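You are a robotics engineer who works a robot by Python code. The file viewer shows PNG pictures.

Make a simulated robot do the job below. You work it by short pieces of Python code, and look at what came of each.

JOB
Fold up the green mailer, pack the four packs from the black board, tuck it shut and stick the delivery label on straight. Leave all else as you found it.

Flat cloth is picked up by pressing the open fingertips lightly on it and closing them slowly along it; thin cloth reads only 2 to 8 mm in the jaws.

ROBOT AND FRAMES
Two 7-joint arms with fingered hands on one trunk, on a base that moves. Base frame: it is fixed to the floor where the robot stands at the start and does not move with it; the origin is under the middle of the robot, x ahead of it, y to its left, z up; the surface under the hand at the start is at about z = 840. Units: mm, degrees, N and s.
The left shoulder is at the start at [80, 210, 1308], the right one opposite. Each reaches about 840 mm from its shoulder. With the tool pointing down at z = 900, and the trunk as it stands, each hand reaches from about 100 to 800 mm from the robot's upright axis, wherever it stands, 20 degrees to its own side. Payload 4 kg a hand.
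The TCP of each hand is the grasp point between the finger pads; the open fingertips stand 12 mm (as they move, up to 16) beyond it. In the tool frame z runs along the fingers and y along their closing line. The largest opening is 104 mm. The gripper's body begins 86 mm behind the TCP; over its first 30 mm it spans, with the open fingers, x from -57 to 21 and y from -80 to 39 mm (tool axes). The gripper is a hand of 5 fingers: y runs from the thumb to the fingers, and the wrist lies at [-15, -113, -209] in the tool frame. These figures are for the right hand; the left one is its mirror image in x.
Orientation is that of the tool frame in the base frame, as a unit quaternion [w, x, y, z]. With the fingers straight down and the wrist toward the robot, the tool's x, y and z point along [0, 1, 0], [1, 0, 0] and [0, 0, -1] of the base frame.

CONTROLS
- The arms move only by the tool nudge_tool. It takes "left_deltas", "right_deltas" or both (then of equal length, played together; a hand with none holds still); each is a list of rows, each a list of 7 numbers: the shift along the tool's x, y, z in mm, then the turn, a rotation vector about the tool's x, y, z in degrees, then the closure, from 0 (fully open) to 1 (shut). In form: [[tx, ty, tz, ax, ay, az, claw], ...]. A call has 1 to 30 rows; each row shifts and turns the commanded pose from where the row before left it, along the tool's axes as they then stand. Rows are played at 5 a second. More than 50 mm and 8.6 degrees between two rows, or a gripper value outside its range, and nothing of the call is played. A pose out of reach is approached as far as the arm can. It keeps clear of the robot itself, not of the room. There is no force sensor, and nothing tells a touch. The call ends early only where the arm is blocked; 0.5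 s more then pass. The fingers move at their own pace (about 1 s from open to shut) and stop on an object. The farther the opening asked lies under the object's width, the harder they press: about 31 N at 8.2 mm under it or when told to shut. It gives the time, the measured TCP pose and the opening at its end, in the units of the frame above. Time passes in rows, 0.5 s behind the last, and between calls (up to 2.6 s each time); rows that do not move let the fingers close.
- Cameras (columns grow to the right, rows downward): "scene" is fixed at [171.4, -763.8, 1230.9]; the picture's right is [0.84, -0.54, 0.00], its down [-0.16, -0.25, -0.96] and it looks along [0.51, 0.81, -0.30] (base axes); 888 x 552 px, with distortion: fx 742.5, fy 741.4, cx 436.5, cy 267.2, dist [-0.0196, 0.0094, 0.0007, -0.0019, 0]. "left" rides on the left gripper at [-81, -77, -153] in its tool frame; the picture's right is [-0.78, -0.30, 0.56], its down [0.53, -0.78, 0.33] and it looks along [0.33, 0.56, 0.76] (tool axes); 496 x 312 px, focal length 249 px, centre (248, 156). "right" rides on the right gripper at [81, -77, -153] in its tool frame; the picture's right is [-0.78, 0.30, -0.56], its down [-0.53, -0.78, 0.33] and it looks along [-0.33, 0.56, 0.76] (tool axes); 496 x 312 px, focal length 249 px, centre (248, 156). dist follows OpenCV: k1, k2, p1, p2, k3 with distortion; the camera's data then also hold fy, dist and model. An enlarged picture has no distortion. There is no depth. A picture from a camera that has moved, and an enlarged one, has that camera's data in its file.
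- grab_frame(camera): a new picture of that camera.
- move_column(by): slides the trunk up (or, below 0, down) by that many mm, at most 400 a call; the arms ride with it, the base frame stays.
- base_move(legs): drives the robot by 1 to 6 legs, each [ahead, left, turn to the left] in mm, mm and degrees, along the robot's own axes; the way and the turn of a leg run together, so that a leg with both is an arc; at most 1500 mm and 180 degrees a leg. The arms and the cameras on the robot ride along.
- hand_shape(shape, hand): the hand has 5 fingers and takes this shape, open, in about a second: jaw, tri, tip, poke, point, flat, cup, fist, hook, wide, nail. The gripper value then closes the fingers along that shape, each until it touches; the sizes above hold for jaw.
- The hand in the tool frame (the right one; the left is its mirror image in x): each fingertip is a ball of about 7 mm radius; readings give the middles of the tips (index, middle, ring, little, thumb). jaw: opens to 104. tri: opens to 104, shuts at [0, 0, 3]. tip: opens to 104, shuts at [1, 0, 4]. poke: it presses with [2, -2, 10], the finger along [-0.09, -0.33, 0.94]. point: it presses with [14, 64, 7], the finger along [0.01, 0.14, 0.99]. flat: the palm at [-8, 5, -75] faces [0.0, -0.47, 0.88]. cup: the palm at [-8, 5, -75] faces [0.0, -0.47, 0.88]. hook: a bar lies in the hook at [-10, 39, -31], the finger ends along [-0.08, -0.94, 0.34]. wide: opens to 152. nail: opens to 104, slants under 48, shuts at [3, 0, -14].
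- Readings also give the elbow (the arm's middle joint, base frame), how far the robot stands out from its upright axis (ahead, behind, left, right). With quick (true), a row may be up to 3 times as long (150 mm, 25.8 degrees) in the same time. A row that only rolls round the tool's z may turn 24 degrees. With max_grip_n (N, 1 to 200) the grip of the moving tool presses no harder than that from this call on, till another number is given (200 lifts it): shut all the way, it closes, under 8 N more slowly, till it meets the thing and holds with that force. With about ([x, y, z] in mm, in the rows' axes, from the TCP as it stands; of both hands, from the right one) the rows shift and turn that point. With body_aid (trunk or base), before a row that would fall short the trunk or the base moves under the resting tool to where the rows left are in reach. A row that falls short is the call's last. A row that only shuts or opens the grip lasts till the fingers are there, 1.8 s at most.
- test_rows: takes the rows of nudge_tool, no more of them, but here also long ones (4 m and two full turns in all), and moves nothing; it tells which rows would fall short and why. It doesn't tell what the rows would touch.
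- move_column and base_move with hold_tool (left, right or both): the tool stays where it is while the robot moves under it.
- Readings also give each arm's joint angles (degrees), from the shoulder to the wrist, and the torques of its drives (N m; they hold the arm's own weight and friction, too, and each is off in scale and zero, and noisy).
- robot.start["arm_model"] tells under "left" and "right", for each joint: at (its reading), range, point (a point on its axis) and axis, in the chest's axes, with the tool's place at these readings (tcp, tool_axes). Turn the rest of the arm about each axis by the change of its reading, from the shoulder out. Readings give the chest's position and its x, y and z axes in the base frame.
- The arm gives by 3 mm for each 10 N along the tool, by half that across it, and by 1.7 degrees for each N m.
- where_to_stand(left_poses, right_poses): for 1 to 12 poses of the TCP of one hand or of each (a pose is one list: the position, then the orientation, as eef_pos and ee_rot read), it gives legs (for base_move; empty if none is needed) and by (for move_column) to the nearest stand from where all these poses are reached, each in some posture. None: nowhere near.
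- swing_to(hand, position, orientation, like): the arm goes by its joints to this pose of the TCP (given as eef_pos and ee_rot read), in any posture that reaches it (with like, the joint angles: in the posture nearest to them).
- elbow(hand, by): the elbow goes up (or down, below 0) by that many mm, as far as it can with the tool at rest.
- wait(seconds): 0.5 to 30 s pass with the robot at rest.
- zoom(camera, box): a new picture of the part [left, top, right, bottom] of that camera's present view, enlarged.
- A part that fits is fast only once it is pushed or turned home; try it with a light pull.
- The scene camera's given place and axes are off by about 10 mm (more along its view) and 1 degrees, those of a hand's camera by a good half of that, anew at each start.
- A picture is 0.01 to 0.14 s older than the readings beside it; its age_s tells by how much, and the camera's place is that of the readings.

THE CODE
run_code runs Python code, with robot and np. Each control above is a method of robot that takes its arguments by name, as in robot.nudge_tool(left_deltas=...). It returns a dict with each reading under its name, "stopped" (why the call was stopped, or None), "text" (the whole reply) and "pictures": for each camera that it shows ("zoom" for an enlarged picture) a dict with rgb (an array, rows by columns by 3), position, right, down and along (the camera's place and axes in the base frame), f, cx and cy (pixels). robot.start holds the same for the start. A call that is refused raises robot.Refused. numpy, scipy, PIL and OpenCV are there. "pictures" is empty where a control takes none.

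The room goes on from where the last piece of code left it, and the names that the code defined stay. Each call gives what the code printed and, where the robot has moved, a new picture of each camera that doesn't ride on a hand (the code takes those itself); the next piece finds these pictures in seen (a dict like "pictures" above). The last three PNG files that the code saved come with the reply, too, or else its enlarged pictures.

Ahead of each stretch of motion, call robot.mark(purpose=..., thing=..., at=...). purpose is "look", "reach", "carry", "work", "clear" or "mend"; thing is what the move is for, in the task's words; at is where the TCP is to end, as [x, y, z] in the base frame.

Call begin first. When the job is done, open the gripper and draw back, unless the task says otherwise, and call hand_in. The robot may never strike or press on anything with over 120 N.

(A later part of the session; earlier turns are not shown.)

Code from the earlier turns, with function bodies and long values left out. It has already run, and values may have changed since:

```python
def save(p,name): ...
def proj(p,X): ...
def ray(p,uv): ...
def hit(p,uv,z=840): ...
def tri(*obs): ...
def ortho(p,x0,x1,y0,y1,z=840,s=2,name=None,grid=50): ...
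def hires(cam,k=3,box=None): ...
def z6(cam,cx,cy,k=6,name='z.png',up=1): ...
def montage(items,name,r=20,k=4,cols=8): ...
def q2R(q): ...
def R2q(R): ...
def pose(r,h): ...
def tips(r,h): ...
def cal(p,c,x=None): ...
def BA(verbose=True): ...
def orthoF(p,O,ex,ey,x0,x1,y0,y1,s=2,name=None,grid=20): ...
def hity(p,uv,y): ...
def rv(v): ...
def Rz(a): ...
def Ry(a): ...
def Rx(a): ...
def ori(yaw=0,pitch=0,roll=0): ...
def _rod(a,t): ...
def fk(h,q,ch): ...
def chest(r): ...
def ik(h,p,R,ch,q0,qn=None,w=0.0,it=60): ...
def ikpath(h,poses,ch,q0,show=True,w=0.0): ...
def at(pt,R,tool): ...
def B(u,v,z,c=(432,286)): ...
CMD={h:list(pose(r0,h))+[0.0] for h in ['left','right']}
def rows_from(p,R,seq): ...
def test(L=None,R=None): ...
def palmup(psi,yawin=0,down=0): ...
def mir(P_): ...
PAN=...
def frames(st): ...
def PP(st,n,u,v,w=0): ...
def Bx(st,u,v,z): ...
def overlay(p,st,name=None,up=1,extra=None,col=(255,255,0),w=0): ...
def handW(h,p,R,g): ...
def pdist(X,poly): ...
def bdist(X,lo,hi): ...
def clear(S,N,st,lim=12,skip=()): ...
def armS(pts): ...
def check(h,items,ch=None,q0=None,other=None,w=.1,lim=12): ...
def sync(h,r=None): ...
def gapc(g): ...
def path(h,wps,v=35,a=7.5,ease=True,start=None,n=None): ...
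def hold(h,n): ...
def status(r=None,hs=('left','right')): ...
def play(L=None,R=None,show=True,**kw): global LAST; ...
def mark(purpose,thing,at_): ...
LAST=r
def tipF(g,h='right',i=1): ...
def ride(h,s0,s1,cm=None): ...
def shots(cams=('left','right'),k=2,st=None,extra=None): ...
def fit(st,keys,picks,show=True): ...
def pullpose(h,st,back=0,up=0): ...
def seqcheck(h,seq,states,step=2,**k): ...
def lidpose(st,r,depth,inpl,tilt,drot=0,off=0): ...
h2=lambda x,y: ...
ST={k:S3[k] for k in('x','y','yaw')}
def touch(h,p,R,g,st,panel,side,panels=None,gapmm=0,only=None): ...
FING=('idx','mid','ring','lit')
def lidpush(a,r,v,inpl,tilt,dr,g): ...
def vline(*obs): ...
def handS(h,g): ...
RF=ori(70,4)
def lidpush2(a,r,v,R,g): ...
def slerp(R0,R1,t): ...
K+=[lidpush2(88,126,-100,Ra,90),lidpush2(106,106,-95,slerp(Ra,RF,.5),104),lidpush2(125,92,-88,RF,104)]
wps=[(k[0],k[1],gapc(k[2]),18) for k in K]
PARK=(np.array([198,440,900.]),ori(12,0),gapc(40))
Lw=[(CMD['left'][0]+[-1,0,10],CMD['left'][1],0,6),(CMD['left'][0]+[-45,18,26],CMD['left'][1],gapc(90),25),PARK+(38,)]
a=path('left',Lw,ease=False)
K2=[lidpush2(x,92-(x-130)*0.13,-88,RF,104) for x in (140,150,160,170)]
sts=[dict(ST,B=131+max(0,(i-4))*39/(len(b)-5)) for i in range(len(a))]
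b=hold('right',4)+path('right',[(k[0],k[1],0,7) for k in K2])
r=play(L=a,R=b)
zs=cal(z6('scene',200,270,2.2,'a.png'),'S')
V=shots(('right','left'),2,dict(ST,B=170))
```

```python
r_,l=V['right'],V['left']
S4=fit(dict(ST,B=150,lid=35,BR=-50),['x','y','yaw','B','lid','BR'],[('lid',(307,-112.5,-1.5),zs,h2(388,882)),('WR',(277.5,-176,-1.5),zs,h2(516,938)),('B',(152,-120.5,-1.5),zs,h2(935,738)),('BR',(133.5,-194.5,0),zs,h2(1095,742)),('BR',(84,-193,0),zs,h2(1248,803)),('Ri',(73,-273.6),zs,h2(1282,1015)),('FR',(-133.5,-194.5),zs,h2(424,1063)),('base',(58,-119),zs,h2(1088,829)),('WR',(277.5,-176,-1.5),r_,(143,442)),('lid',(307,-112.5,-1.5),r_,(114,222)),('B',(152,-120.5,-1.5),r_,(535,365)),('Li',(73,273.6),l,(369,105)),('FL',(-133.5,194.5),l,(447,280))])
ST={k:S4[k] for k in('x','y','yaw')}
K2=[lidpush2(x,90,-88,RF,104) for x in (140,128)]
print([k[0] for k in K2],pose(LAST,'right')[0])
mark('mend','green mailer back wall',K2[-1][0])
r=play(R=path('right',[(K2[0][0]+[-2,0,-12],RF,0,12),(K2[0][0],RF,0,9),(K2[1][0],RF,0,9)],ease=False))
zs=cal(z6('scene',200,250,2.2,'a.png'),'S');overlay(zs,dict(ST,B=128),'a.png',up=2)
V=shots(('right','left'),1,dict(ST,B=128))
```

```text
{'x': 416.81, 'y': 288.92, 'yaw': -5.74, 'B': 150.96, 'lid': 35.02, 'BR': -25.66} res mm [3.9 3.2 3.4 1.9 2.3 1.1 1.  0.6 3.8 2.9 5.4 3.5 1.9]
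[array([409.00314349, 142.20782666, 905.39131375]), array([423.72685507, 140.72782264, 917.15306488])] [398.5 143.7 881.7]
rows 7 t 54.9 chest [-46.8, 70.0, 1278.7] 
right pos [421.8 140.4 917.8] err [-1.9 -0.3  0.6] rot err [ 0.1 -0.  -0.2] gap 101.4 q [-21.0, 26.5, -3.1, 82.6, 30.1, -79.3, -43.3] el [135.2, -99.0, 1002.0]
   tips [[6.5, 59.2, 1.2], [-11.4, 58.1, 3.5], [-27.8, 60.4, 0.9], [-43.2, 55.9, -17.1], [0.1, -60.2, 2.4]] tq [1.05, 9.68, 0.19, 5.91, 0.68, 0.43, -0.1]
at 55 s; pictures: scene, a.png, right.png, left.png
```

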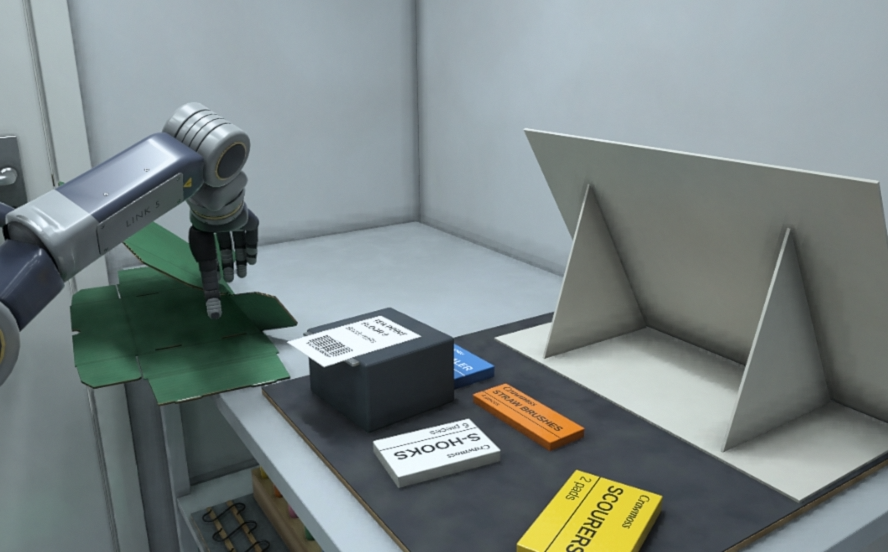

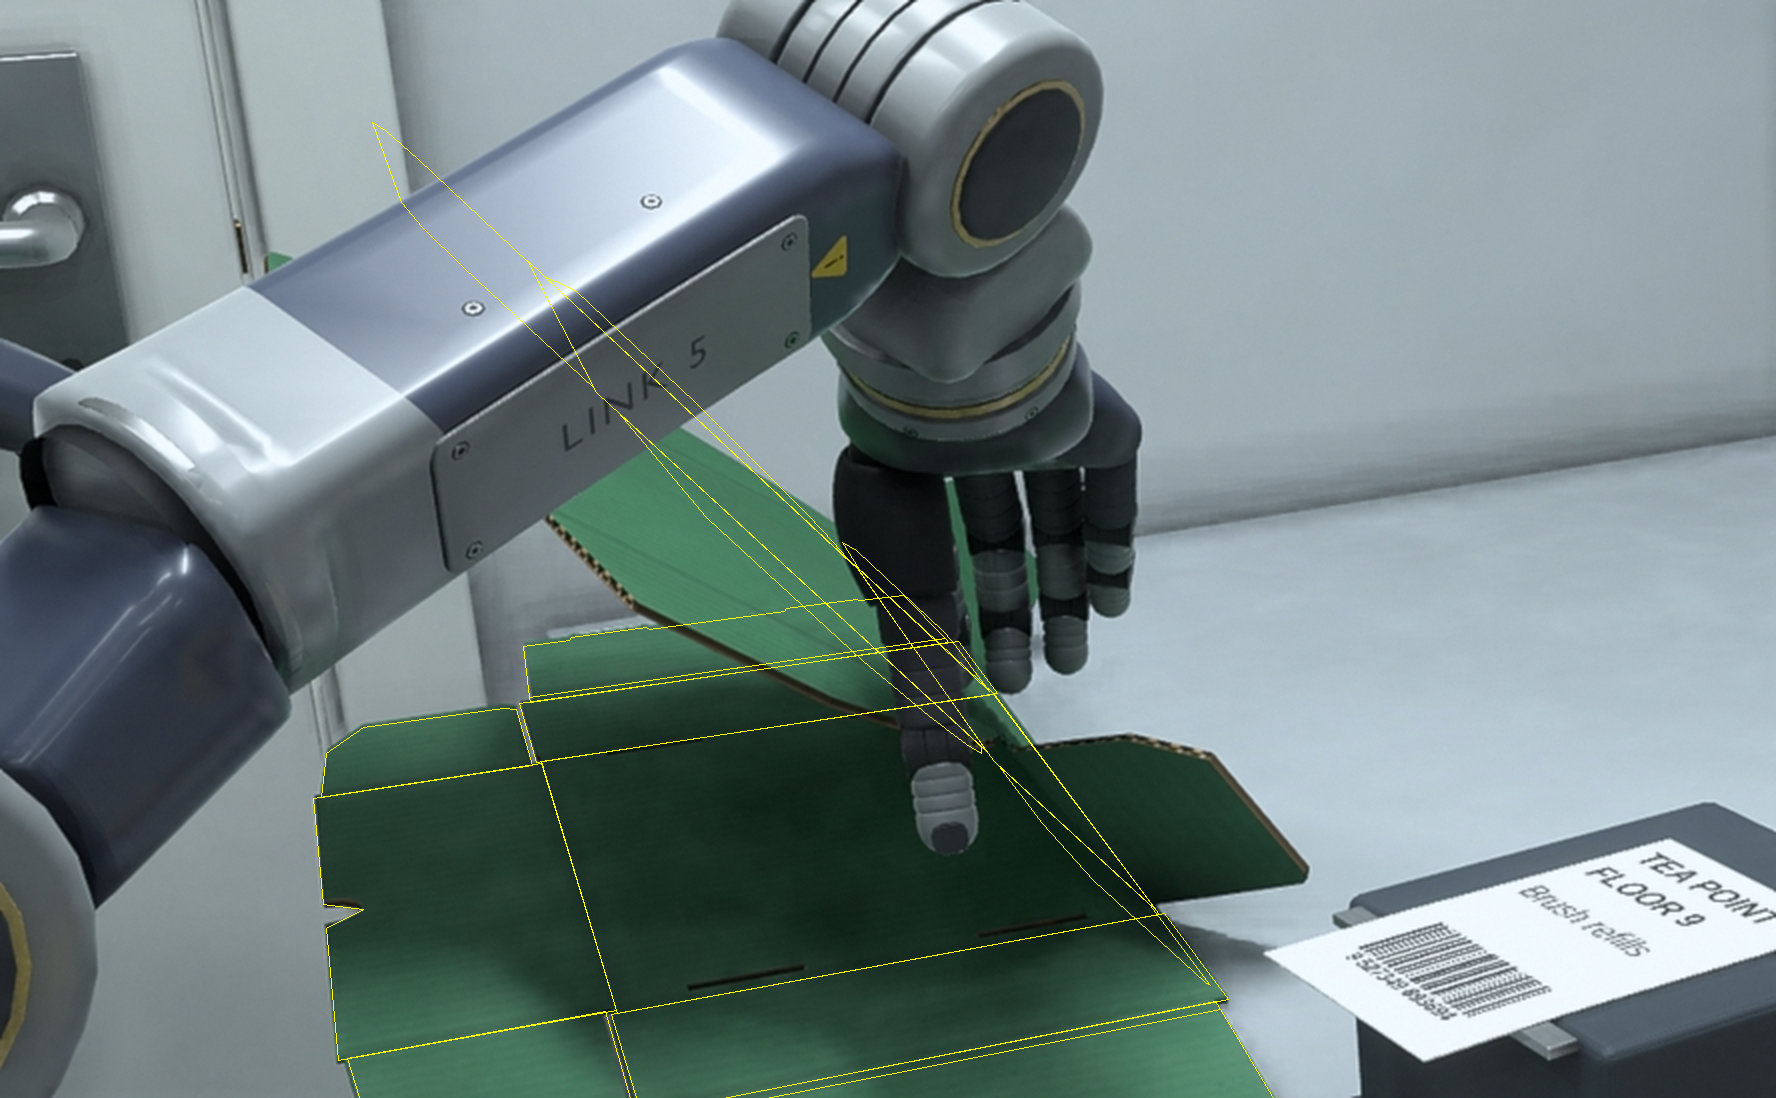

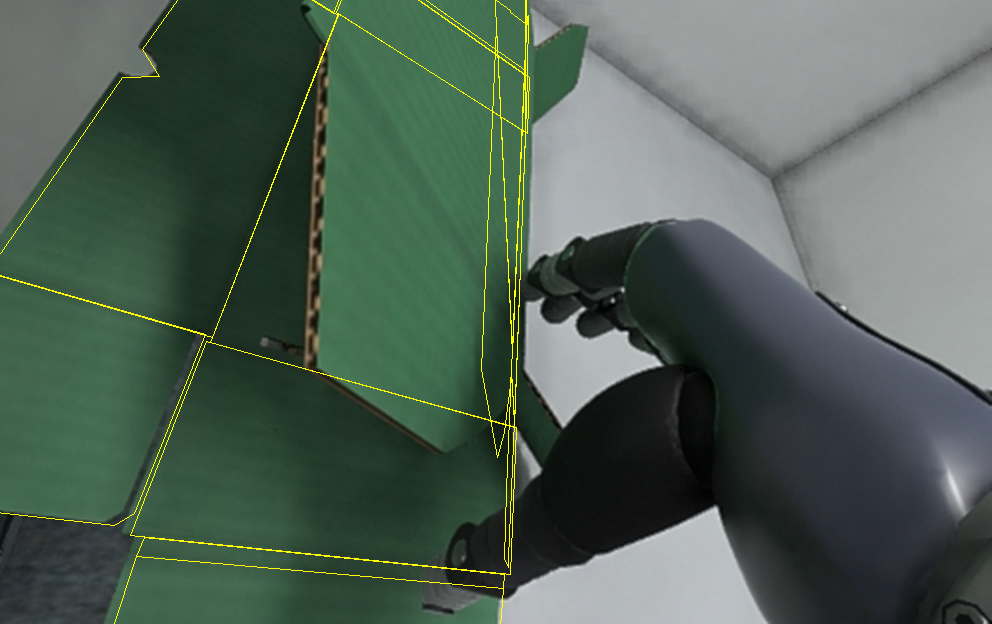

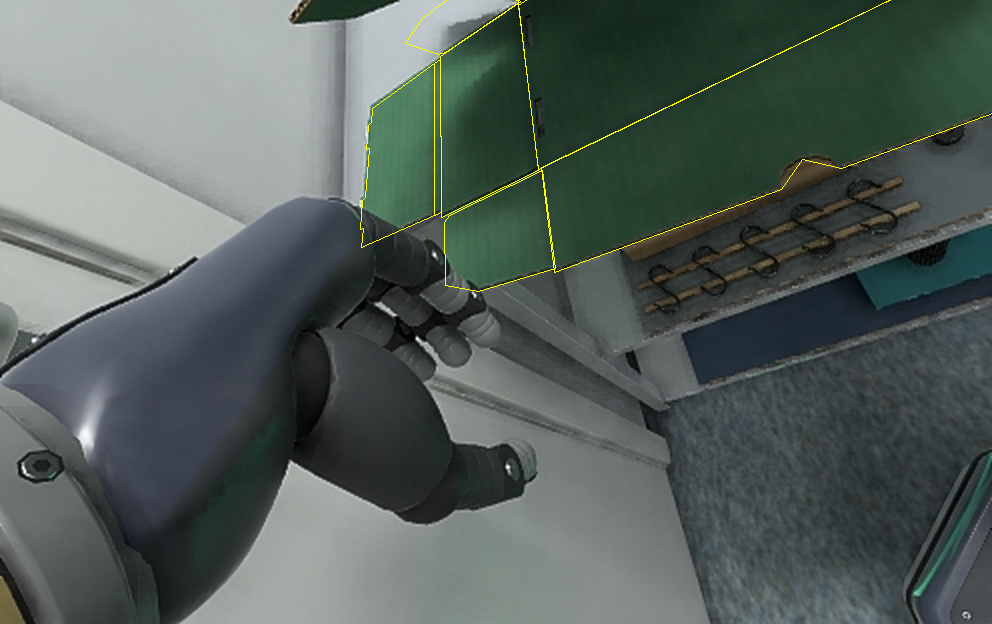

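```python
r_,l=V['right'],V['left'];l_old=cal(robot.start['pictures']['scene'],'S')
S5=fit(dict(ST,B=122,lid=20,BR=-35,BL=-35),['B','lid','BR','BL','WR'],[('WR',(277.5,-176,0),zs,h2(633,607)),('BR',(133.5,-194.5,0),zs,h2(1210,755)),('BR',(146.5,-170,0),zs,h2(1128,738)),('BR',(85,-194.5,0),zs,h2(1306,872)),('WR',(277.5,-176,-1.5),r_,h2(318,368)),('WR',(220,-176,-1.5),r_,h2(445,451)),('lid',(307,-112.5,0),r_,h2(306,8)),('BL',(133.5,194.5,0),r_,h2(586,26)),('BL',(85,194.5,0),r_,h2(582,82)),('WL',(277.5,176,0),l,h2(291,21))])
overlay(zs,S5,'a.png',up=2)
print(clear(*handW('right',*pose(LAST,'right'),102),S5))
```

```text
{'B': 125.46, 'lid': 17.16, 'BR': -35.8, 'BL': -36.09, 'WR': 1.94} res mm [0.9 1.8 2.3 2.  1.6 1.7 3.1 2.  3.5 2.1]
['B:mid_tip 10', 'lid:idx_tip 0']
at 55 s; pictures: a.png
```

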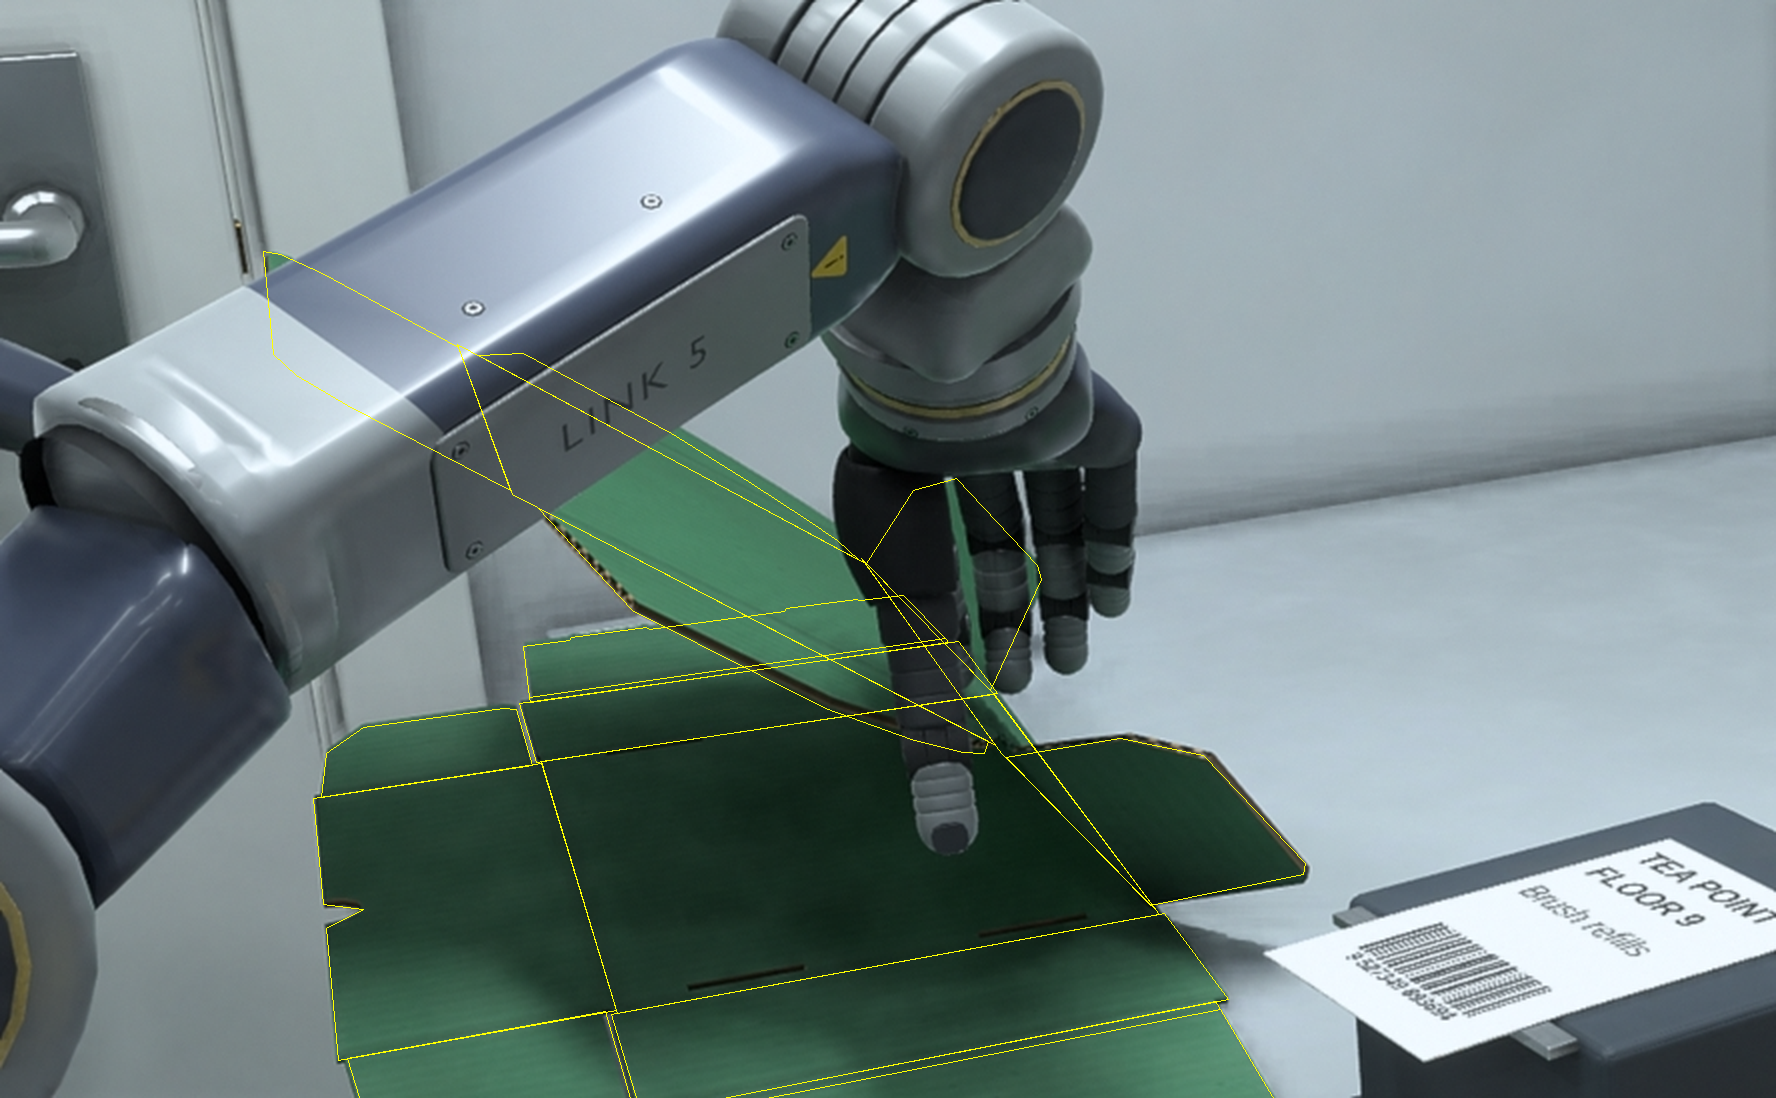

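```python
def lidpush3(a,r,v,R,g,lid=17):
    s=dict(S5,B=a,lid=lid);p=at(PP(s,'lid',79+r,v,-8.7),R,tipF(g,i=0))
    return touch('right',p,R,g,s,'lid',-1,['lid','WR','B'],only=FING),R,g,s
K2=[lidpush3(x,88,-88,RF,104) for x in (116,106,96)]
check('right',[(f"B{k[3]['B']}",*k) for k in K2],w=.02)
mark('mend','green mailer back wall',K2[-1][0])
r=play(R=path('right',[(k[0],RF,0,9) for k in K2],ease=False))
zs=cal(z6('scene',215,235,2.2,'a.png'),'S');overlay(zs,K2[-1][3],'a.png',up=2)
V=shots(('right',),1,K2[-1][3])
```

```text
B116     [-18  29  -6  80  32 -79 -44]  el [ 155 -101 1008] wr [ 407   14 1124] ['B:idx_tip 10', 'lid:idx_tip -0'] 
B106     [-18  32  -5  77  32 -79 -45]  el [ 166  -97 1014] wr [ 422   13 1129] ['B:idx_tip 10', 'lid:idx_tip -0'] 
B96      [-18  35  -4  73  32 -79 -46]  el [ 178  -93 1021] wr [ 437   11 1131] ['B:idx_tip 10', 'lid:idx_tip 0', 'WR:thb 8'] 
rows 6 t 56.4 chest [-46.5, 70.1, 1278.7] 
right pos [465.3 136.9 930.7] err [-1.3  0.5  0. ] rot err [ 0.   0.4 -0.2] gap 101.4 q [-19.0, 34.3, -2.4, 73.9, 31.5, -79.9, -46.3] el [175.8, -92.5, 1022.8]
   tips [[6.5, 59.2, 1.2], [-11.4, 58.1, 3.5], [-27.8, 60.4, 0.9], [-43.2, 55.9, -17.1], [0.1, -60.2, 2.4]] tq [0.95, 11.44, 0.4, 6.11, 0.69, 0.55, -0.08]
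at 56 s; pictures: scene, a.png, right.png
```

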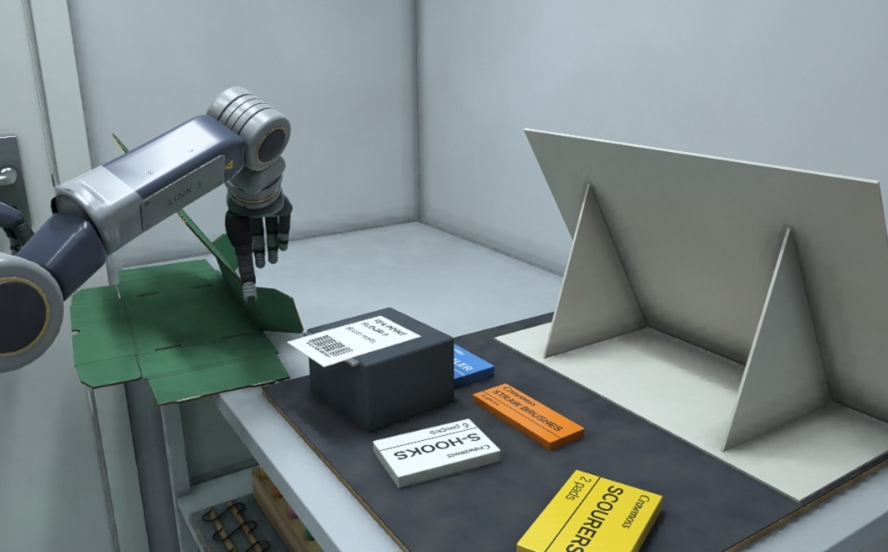

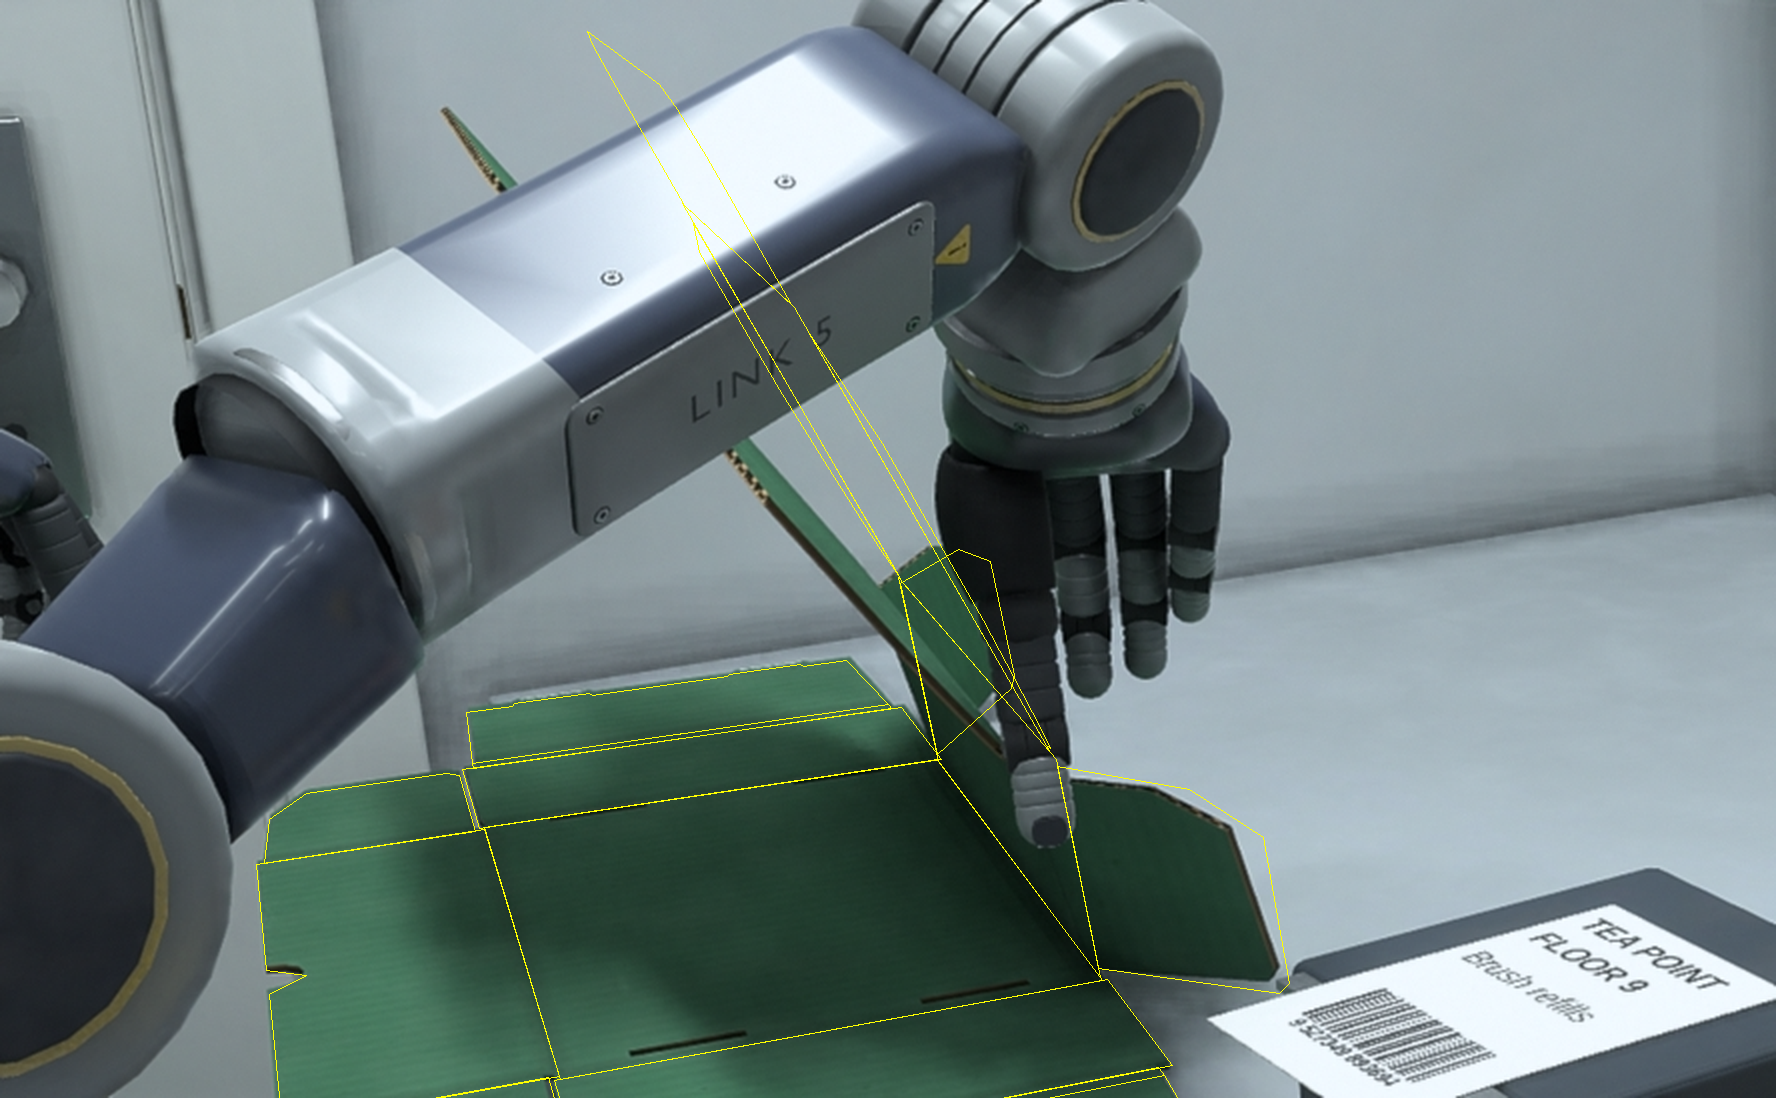

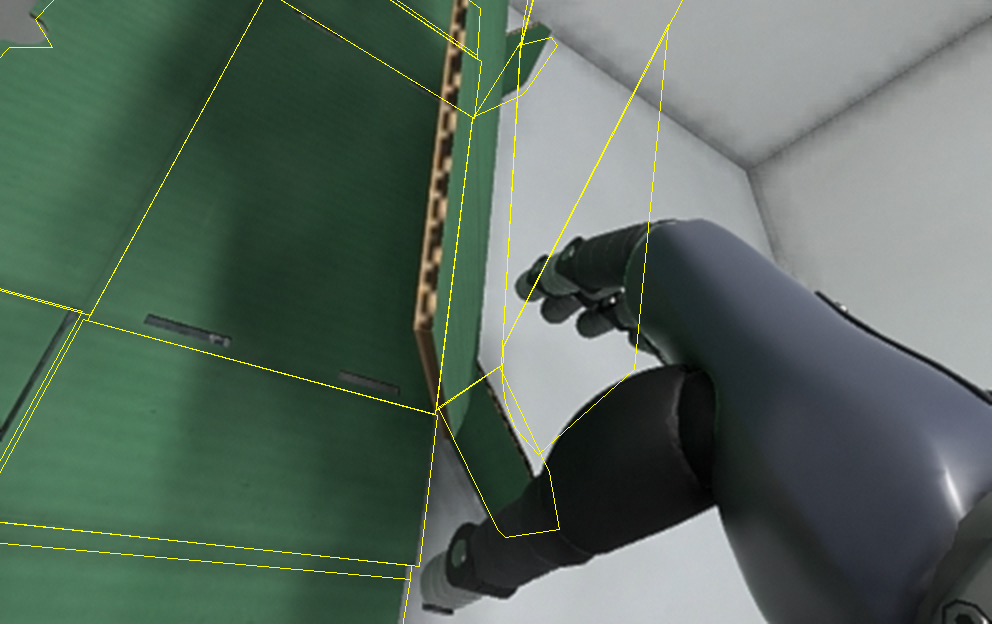

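```python
r_=V['right']
S6=fit(dict(S5,B=107,lid=18),['B','lid','BR','WR'],[('WR',(277.5,-176,0),zs,h2(768,500)),('BR',(133.5,-194.5,0),zs,h2(1227,827)),('BR',(146.5,-170,0),zs,h2(1152,788)),('BR',(85,-194.5,0),zs,h2(1277,969)),('WR',(277.5,-176,-1.5),r_,h2(429,329)),('B',(152,120.5,-1.5),zs,h2(882,584)),('B',(152,-120.5,-1.5),r_,h2(478,358)),('T',(374,87,0),zs,h2(445,108))])
def prop(S,st,B0=99,l0=11,k=0.003):
    best=None
    for l in np.arange(-12,22,1.):
        lo,hi=50,112
        def pen(b):
            T=frames(dict(st,B=b,lid=l));m=1e9
            for q in ('B','lid','WL','WR','T'):
                X=(S[:,:3]-T[q][1])@T[q][0];d=pdist(X,PAN[q][3])-S[:,3]
                d=np.where((X[:,2]<0)&(pdist(X*[1,1,0],PAN[q][3])<1e-6),-5,d);m=min(m,d.min())
            return m
        b=70.
        while b<110 and pen(b+1)>0:b+=1
        E=.5*k*((b-B0)**2+(l-l0)**2)*np.pi/180+0.31*(.073*np.sin(np.radians(b))+.102*np.sin(np.radians(b+l)))+.13*.035*np.sin(np.radians(b))
        if best is None or E<best[0]:best=(E,b,l)
    return best[1:]
for yaw,roll,u in [(-85,0,22),(-85,0,28),(-80,4,26),(-88,4,20)]:
    RH=Rz(ST['yaw'])@ori(yaw,0.5,roll);ph=Bx(ST,u,42,12.2);S,N=handW('left',ph,RH,60);b,l=prop(S,S6)
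    print(yaw,roll,u,'B,lid',b,l,'lid face u at z148',round(79-73*np.cos(np.radians(180-b))-75*np.cos(np.radians(180-b-l))-1.5,1))
    check('left',[('hold',ph,RH,60,dict(S6,B=b,lid=l,F=140))],w=.02)
```

```text
{'B': 104.49, 'lid': 18.99, 'BR': -34.68, 'WR': 2.97} res mm [1.9 0.9 0.3 0.9 2.3 3.3 2.1 0.9]
-85 0 22 B,lid 86.0 8.0 lid face u at z148 77.4
hold     [  21   36    0   57   36 -106 -105]  el [ 181  337 1025] wr [ 459  444 1062] ['base:mid_tip -0', 'B:lit 3', 'lid:lit 0', 'WL:fore -1', 'table:mid_tip 3'] 
-85 0 28 B,lid 81.0 11.0 lid face u at z148 86.3
hold     [  21   37    0   55   36 -105 -106]  el [ 186  338 1028] wr [ 465  443 1062] ['base:mid_tip -0', 'B:lit_tip 0', 'lid:lit 1', 'WL:fore 4', 'table:mid_tip 3'] 
-80 4 26 B,lid 82.0 12.0 lid face u at z148 82.4
hold     [  21   32    1   63   37 -102 -103]  el [ 164  331 1014] wr [ 439  443 1062] ['base:idx_tip -0', 'B:lit_tip 0', 'lid:lit 6', 'table:idx_tip 3'] 
-88 4 20 B,lid 90.0 7.0 lid face u at z148 68.4
hold     [  22   34    0   60   37 -106 -110]  el [ 172  335 1019] wr [ 449  444 1062] ['base:idx_tip -0', 'B:lit 6', 'lid:wrist 2', 'WL:fore -2', 'table:idx_tip 3']
at 56 s; pictures: none, as the robot has not moved
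```

```python
RH=Rz(ST['yaw'])@ori(-85,0.3,-3);ph=Bx(ST,21,42,12.2);S,N=handW('left',ph,RH,60);b,l=prop(S,S6);print(b,l,[(n,z.round(1)) for n,z in zip(N,S[:,2]-S[:,3]) if n.endswith('tip')])
SP=dict(S6,B=b,lid=l)
HOLD=(ph+[0,0,-5.0],RH,gapc(60))
Lw=[(np.array([300,385,888.]),ori(-45,0),gapc(50),30),(ph+[-50,12,22],Rz(ST['yaw'])@ori(-78,0,-2),gapc(60),20),(ph+[-3,0,8],RH,gapc(60),12),HOLD+(5,)]
a=path('left',Lw);print(len(a))
seqcheck('left',a,S6,step=3,w=.02)
def earpush(h,st,ear,phi,yaw,r=57,z=27,g=104,gapmm=0,pitch=0,roll=0):
    s=dict(st,**{ear:phi});sv=-1 if ear[1]=='R' else 1;su=1 if ear[0]=='B' else -1
    R=Rz(st['yaw'])@ori(yaw,pitch,roll);p=at(PP(s,ear,su*(79+z),sv*(120+r),-8.7),R,tipF(g,h,0))
    return touch(h,p,R,g,s,ear,-1,gapmm=gapmm,only=FING),R,g,s
E=[earpush('right',SP,'BR',-38,47,gapmm=9)]+[earpush('right',SP,'BR',ph_,y) for ph_,y in [(-30,47),(0,47),(30,47),(60,47),(90,43),(120,34),(146,24)]]
oth=handW('left',ph,RH,60)
check('right',[(f"E{k[3]['BR']}",*k) for k in E],w=.02,other=oth)
Rw=[(CMD['right'][0]+[38,-22,6],Rz(ST['yaw'])@ori(62,2),0,22),(E[0][0]+[2,0,52],E[0][1],0,22),(E[0][0],E[0][1],0,16)]
b_=path('right',Rw);print(len(b_))
seqcheck('right',b_,[S6]*7+[SP]*(len(b_)-7),step=1,w=.02);
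```

```text
84.0 8.0 [('idx_tip', np.float64(843.5)), ('mid_tip', np.float64(842.1)), ('ring_tip', np.float64(845.3)), ('lit_tip', np.float64(856.5)), ('th_tip', np.float64(843.3))]
23
0        [ 37 -22  25 126  36 -81 -47]  el [ -65  196 1006] wr [  87  434 1109] [] 
3        [ 34 -12  25 120  39 -92 -60]  el [-33 227 990] wr [ 124  456 1105] [] 
6        [  31   -2   20  112   38 -101  -72]  el [  8 258 980] wr [ 182  472 1101] ['handle:fore 23'] 
9        [  29    8   13  101   37 -108  -82]  el [ 53 287 979] wr [ 255  476 1096] ['handle:fore 19'] 
12       [  27   22    3   83   37 -113  -93]  el [113 320 992] wr [ 358  465 1089] ['lid:wrist 1', 'WL:wrist 2', 'T:wrist 2'] 
15       [  24   31   -1   68   37 -111  -99]  el [ 157  337 1012] wr [ 427  451 1080] ['B:lit 12', 'lid:wrist -32', 'WL:wrist -36', 'T:fore -20'] 
18       [  22   38   -2   57   37 -108 -103]  el [ 186  342 1029] wr [ 466  443 1070] ['base:mid_tip 8', 'B:lit -8', 'lid:palm -21', 'WL:fore -18', 'T:fore -34', 'table:mid_tip 11'] 
21       [  21   38   -1   54   36 -106 -104]  el [ 188  341 1030] wr [ 469  443 1058] ['base:mid_tip -4', 'B:lit -8', 'lid:fore -24', 'WL:fore -27', 'T:fore -33', 'table:mid_tip -1'] 
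22       [  21   38   -1   53   36 -106 -104]  el [ 188  340 1030] wr [ 469  443 1056] ['base:mid_tip -6', 'B:lit -8', 'lid:fore -25', 'WL:fore -28', 'T:fore -32', 'table:mid_tip -3'] 
E-38     [-16  30  -5  69  16 -64 -22]  el [ 158 -105 1009] wr [ 430    2 1074] ['BR:idx 9', 'WR:palm 11'] other idx-ring 150
E-30     [-14  26  -7  74  16 -66 -22]  el [ 143 -115 1001] wr [ 415  -10 1076] ['BR:idx -0'] other idx-ring 157
E0       [-13  20  -7  83  16 -69 -23]  el [ 115 -124  991] wr [ 385  -27 1079] ['BR:idx -0'] other idx-ring 166
E30      [-13  15  -8  91  14 -70 -20]  el [  86 -130  984] wr [ 349  -23 1083] ['BR:idx -0'] other idx-ring 160
E60      [-16  12 -11  95  11 -70 -14]  el [  73 -132  981] wr [ 323    0 1086] ['BR:idx -0'] other idx_tip-idx 137
E90      [-21  13 -14  94   4 -70  -2]  el [  76 -128  982] wr [ 304   37 1087] ['BR:idx_tip 0'] other idx-idx 108
E120     [-27  17 -17  90  -6 -70  17]  el [  94 -114  986] wr [ 293   87 1087] ['BR:idx_tip 0'] other idx-idx 79
E146     [-33  23 -18  82 -13 -72  34]  el [117 -92 995] wr [ 295  133 1085] ['BR:idx_tip 0'] other idx-idx 59
10
0        [-18  36  -3  72  31 -79 -45]  el [ 182  -92 1023] wr [ 441   10 1134] [] 
1        [-18  37  -3  71  29 -78 -41]  el [ 188  -91 1027] wr [ 449    8 1139] [] 
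2        [-17  37  -3  71  25 -76 -36]  el [ 190  -93 1029] wr [ 451    6 1141] [] 
3        [-17  36  -5  73  21 -75 -28]  el [ 183  -97 1024] wr [ 442    4 1140] [] 
4        [-16  34  -6  75  16 -73 -20]  el [ 175 -101 1018] wr [ 434    3 1131] [] 
5        [-16  33  -6  74  16 -72 -20]  el [ 171 -103 1016] wr [ 432    2 1120] [] 
6        [-16  32  -6  73  16 -69 -20]  el [ 168 -105 1014] wr [ 432    2 1108] [] 
7        [-16  31  -6  71  16 -67 -21]  el [ 163 -106 1011] wr [ 432    2 1093] ['WR:palm 9'] 
8        [-16  30  -7  70  16 -65 -21]  el [ 160 -107 1010] wr [ 431    2 1081] ['WR:palm 10'] 
9        [-16  30  -7  69  16 -64 -22]  el [ 158 -107 1009] wr [ 430    2 1074] ['BR:idx 11', 'WR:palm 11']
at 56 s; pictures: none, as the robot has not moved
```

```python
Lw=[(np.array([285,345,890.]),ori(-36,6),gapc(50),30),(ph+[-55,-4,24],Rz(ST['yaw'])@ori(-72,5,-1),gapc(60),20),(ph+[-3,0,8],RH,gapc(60),12),HOLD+(5,)]
a=path('left',Lw);print(len(a))
seqcheck('left',a[:14],S6,step=3,w=.02)
mark('reach','green mailer back ear',E[0][0])
r=play(L=a,R=b_)
zs=cal(z6('scene',225,235,2.2,'a.png'),'S');overlay(zs,SP,'a.png',up=2)
V=shots(('right','left'),2,SP)
```

```text
22
0        [ 37 -23  24 127  37 -80 -47]  el [ -70  192 1010] wr [  85  430 1108] [] 
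3        [ 33 -21  21 124  43 -83 -59]  el [ -71  205 1006] wr [ 112  426 1097] [] 
6        [ 28 -12  17 117  45 -92 -69]  el [-37 237 989] wr [ 169  433 1088] [] 
9        [  25    4   12  102   43 -103  -80]  el [ 36 277 978] wr [ 259  450 1083] [] 
12       [  25   21    5   82   42 -110  -92]  el [113 315 992] wr [ 364  457 1077] ['lid:wrist -8', 'WL:wrist -7', 'T:wrist -6'] 
13       [  24   25    3   76   41 -110  -94]  el [130 324 998] wr [ 389  457 1075] ['lid:wrist -23', 'WL:wrist -24', 'T:wrist -17'] 
rows 22 t 62.0 chest [-49.9, 70.4, 1278.7] 
left pos [442.4 329.5 854.4] err [0.5 0.9 5.7] rot err [-0.3 -0.3 -0.4] gap 60.2 q [15.0, 38.3, 11.1, 54.4, 27.6, -108.7, -107.8] el [195.9, 318.9, 1030.4]
   tips [[-5.7, 36.5, 4.0], [11.6, 35.8, 3.1], [26.7, 37.0, 0.0], [42.5, 39.1, -12.1], [0.3, -37.5, 2.5]] tq [-0.41, 6.87, -0.05, 3.02, -0.65, 1.41, -0.13]
right pos [505.1  89.8 865.8] err [-0.8  1.1  0.5] rot err [0.1 0.2 0.1] gap 101.4 q [-19.2, 29.5, -0.9, 69.8, 14.5, -65.0, -23.3] el [154.4, -99.8, 1006.2]
   tips [[6.5, 59.2, 1.2], [-11.4, 58.1, 3.5], [-27.8, 60.4, 0.9], [-43.2, 55.9, -17.1], [0.1, -60.2, 2.4]] tq [0.8, 11.84, -0.02, 6.06, 0.32, 0.72, -0.05]
at 62 s; pictures: scene, a.png, right.png, left.png
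```

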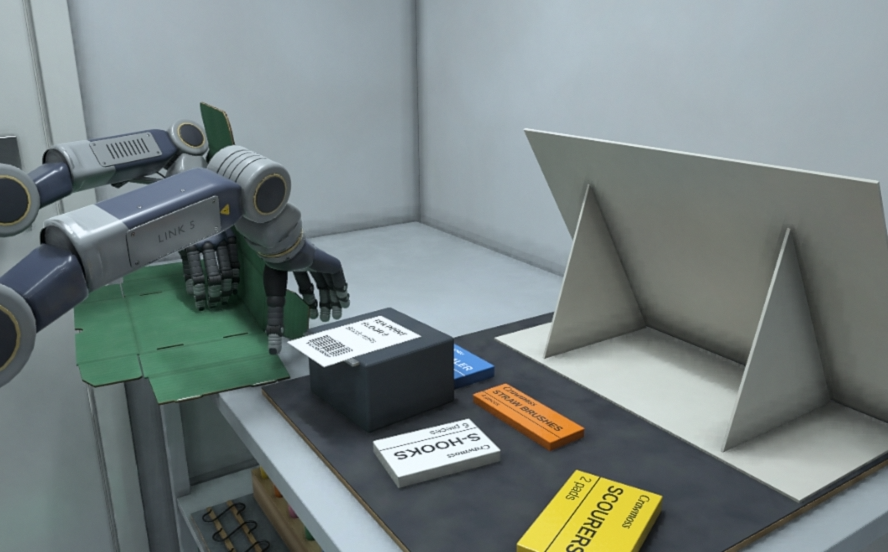

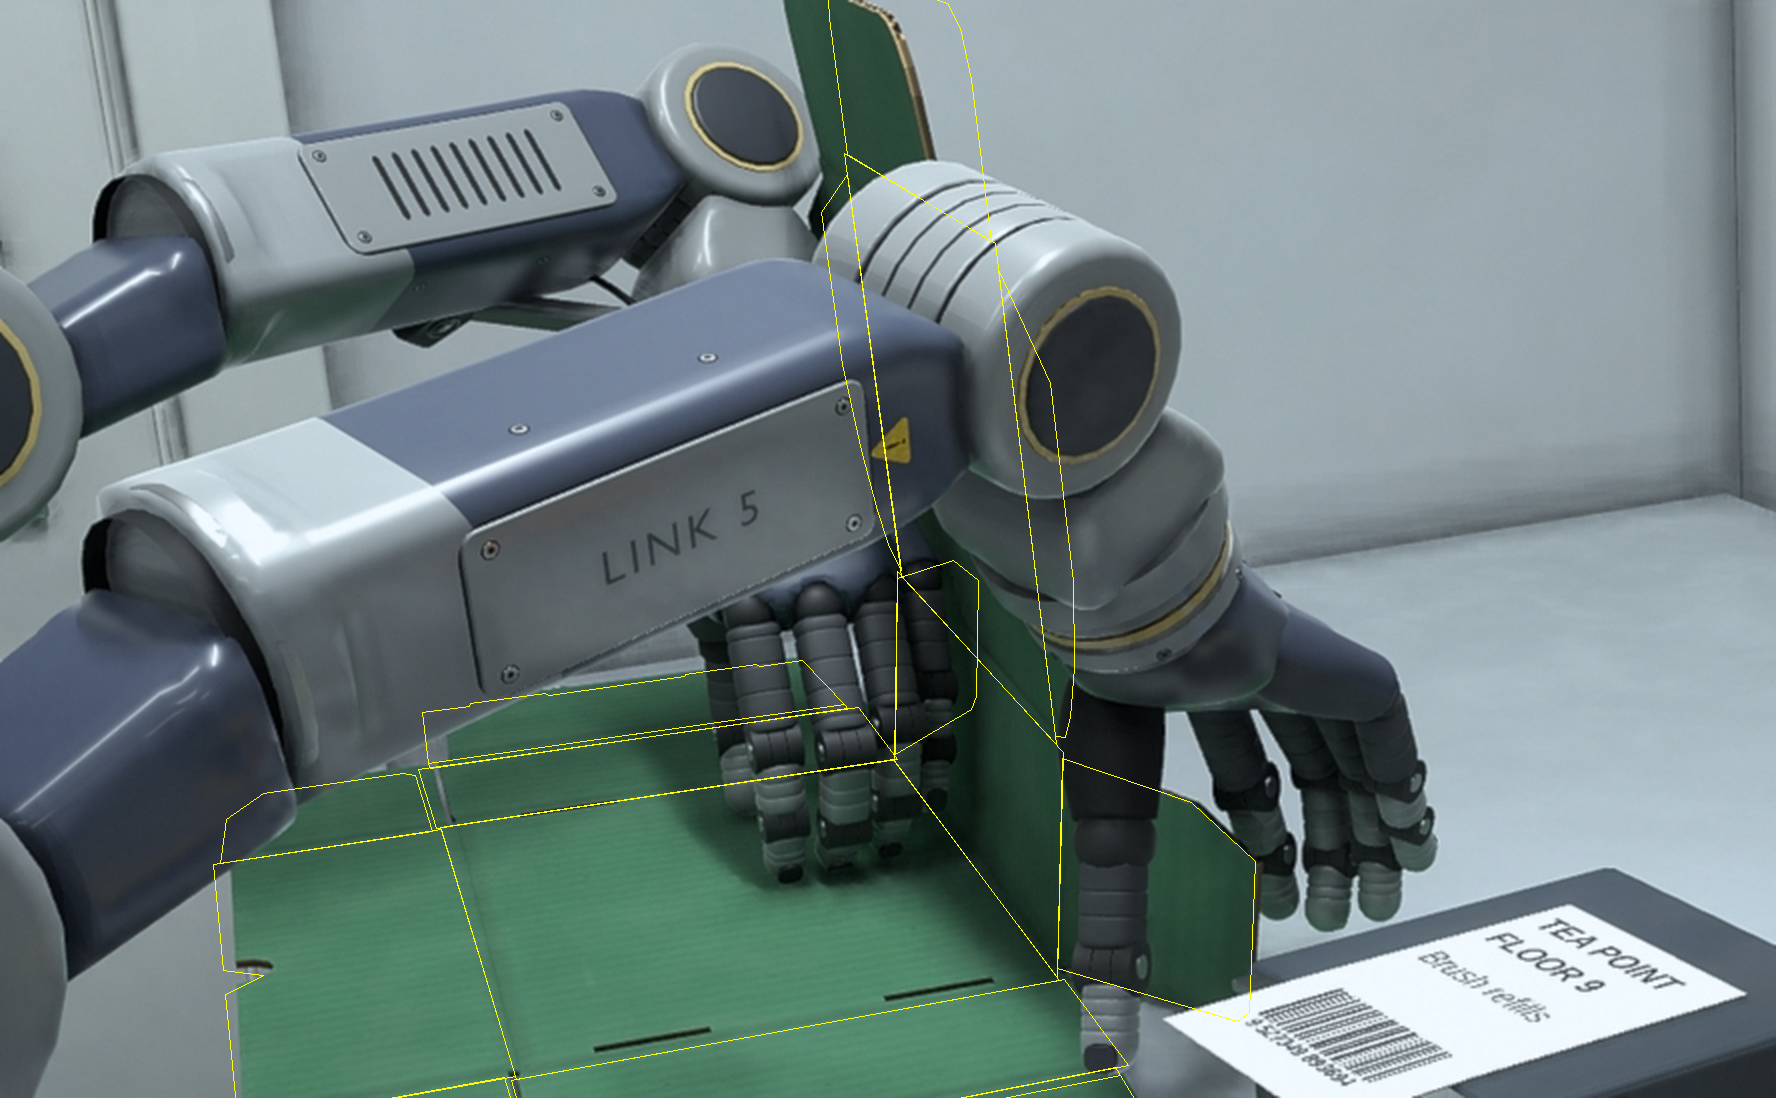

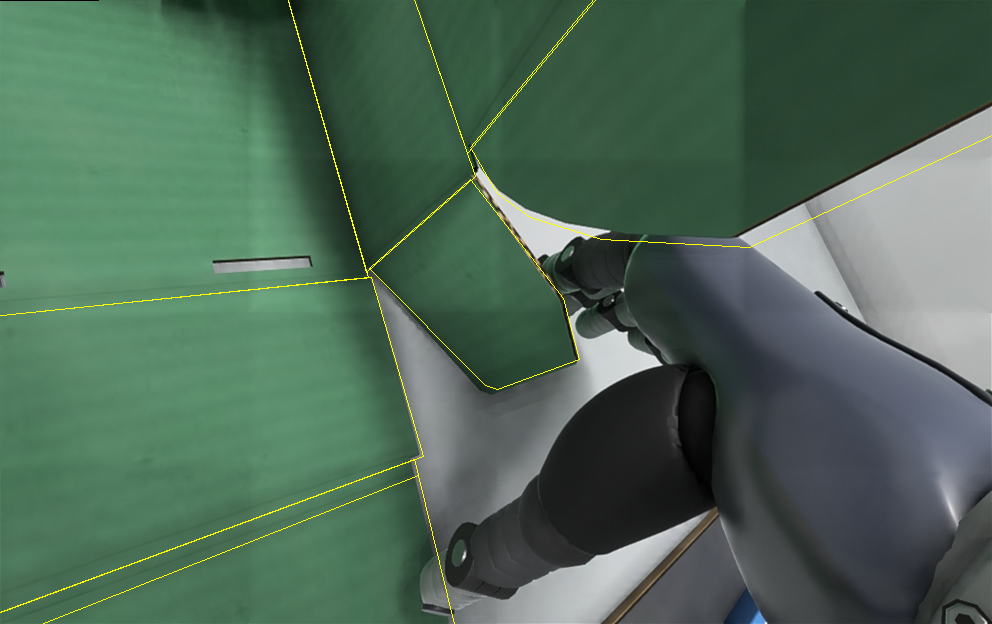

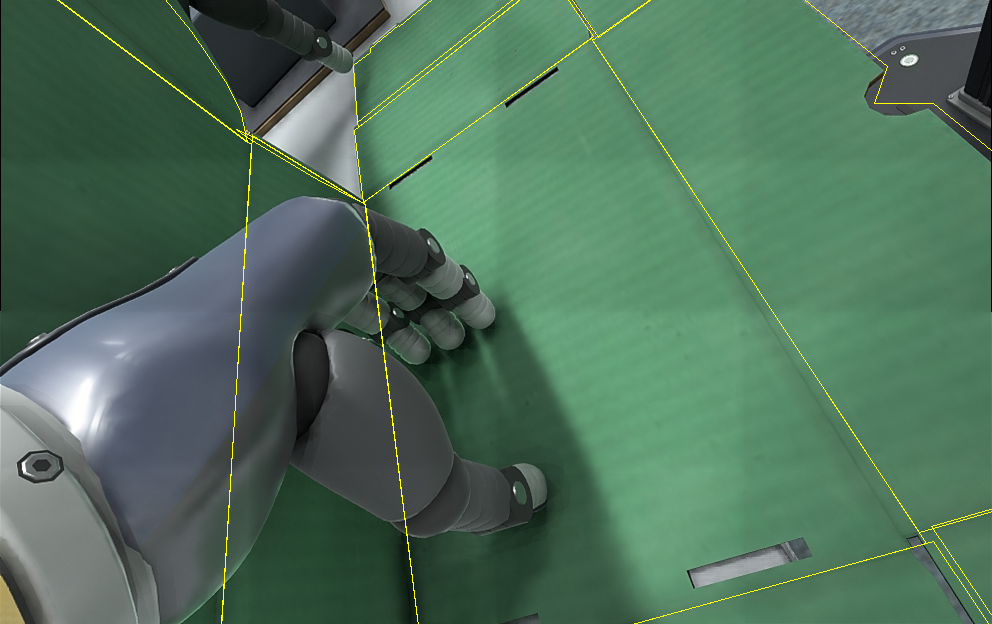

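```python
r_,l=V['right'],V['left']
SP=fit(SP,['x','y','yaw','B','lid','BR'],[('base',(25.5,-114.7),r_,(214,261)),('base',(58,-114.7),r_,(310,256)),('base',(-25.5,114.7),l,(688,571)),('base',(-58,114.7),l,(803,538)),('F',(-152,11),l,(926,108)),('base',(-58,-114.7),zs,h2(594,1048)),('base',(58,-119),zs,h2(992,982)),('B',(152,-120.5),r_,(476,173)),('BR',(133.5,-194.5),r_,(575,359)),('BR',(86,-194.5),r_,(492,391)),('WR',(277.5,-176),r_,(737,236)),('F',(-152,11),zs,h2(238,963))])
E=[earpush('right',SP,'BR',ph_,y) for ph_,y in [(-28,47),(0,47),(30,47),(60,47),(90,43),(120,34),(147,24)]]
check('right',[(f"E{k[3]['BR']}",*k) for k in E[::3]],w=.02)
mark('work','green mailer back ear',E[-1][0])
r=play(R=path('right',[(k[0],k[1],0,16) for k in E]))
V=shots(('right','left'),2,E[-1][3])
```

```text
{'x': 418.83, 'y': 288.38, 'yaw': -6.39, 'B': 80.23, 'lid': 46.84, 'BR': -36.74} res mm [4.2 3.8 0.7 0.9 1.6 0.9 0.9 4.2 3.  2.3 9.8 2.8]
E-28     [-14  27  -6  73  16 -65 -22]  el [ 142 -113 1002] wr [ 416  -12 1072] ['BR:idx -0', 'Ri:th_tip 10', 'table:mid_tip 12'] 
E60      [-16  13 -10  94  11 -71 -14]  el [  74 -130  982] wr [ 324   -1 1088] ['BR:idx 0', 'WR:mid 12'] 
E147     [-33  24 -17  81 -13 -73  34]  el [118 -89 997] wr [ 298  135 1087] ['BR:idx_tip 0', 'lid:ring 11', 'WR:palm 3'] 
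rows 17 t 65.9 chest [-50.3, 70.6, 1278.6] 
right pos [400.5 184.  879. ] err [-0.9  0.7  0.9] rot err [0.  0.3 0.2] gap 103.4 q [-38.6, 22.9, -9.9, 81.9, -14.8, -72.6, 31.5] el [110.3, -78.8, 996.2]
   tips [[5.7, 54.0, 3.5], [-11.4, 58.1, 3.5], [-27.8, 60.4, 0.9], [-43.2, 55.9, -17.1], [0.1, -60.2, 2.4]] tq [1.05, 9.94, -0.07, 6.46, -0.34, 1.01, -0.11]
at 66 s; pictures: scene, right.png, left.png
```

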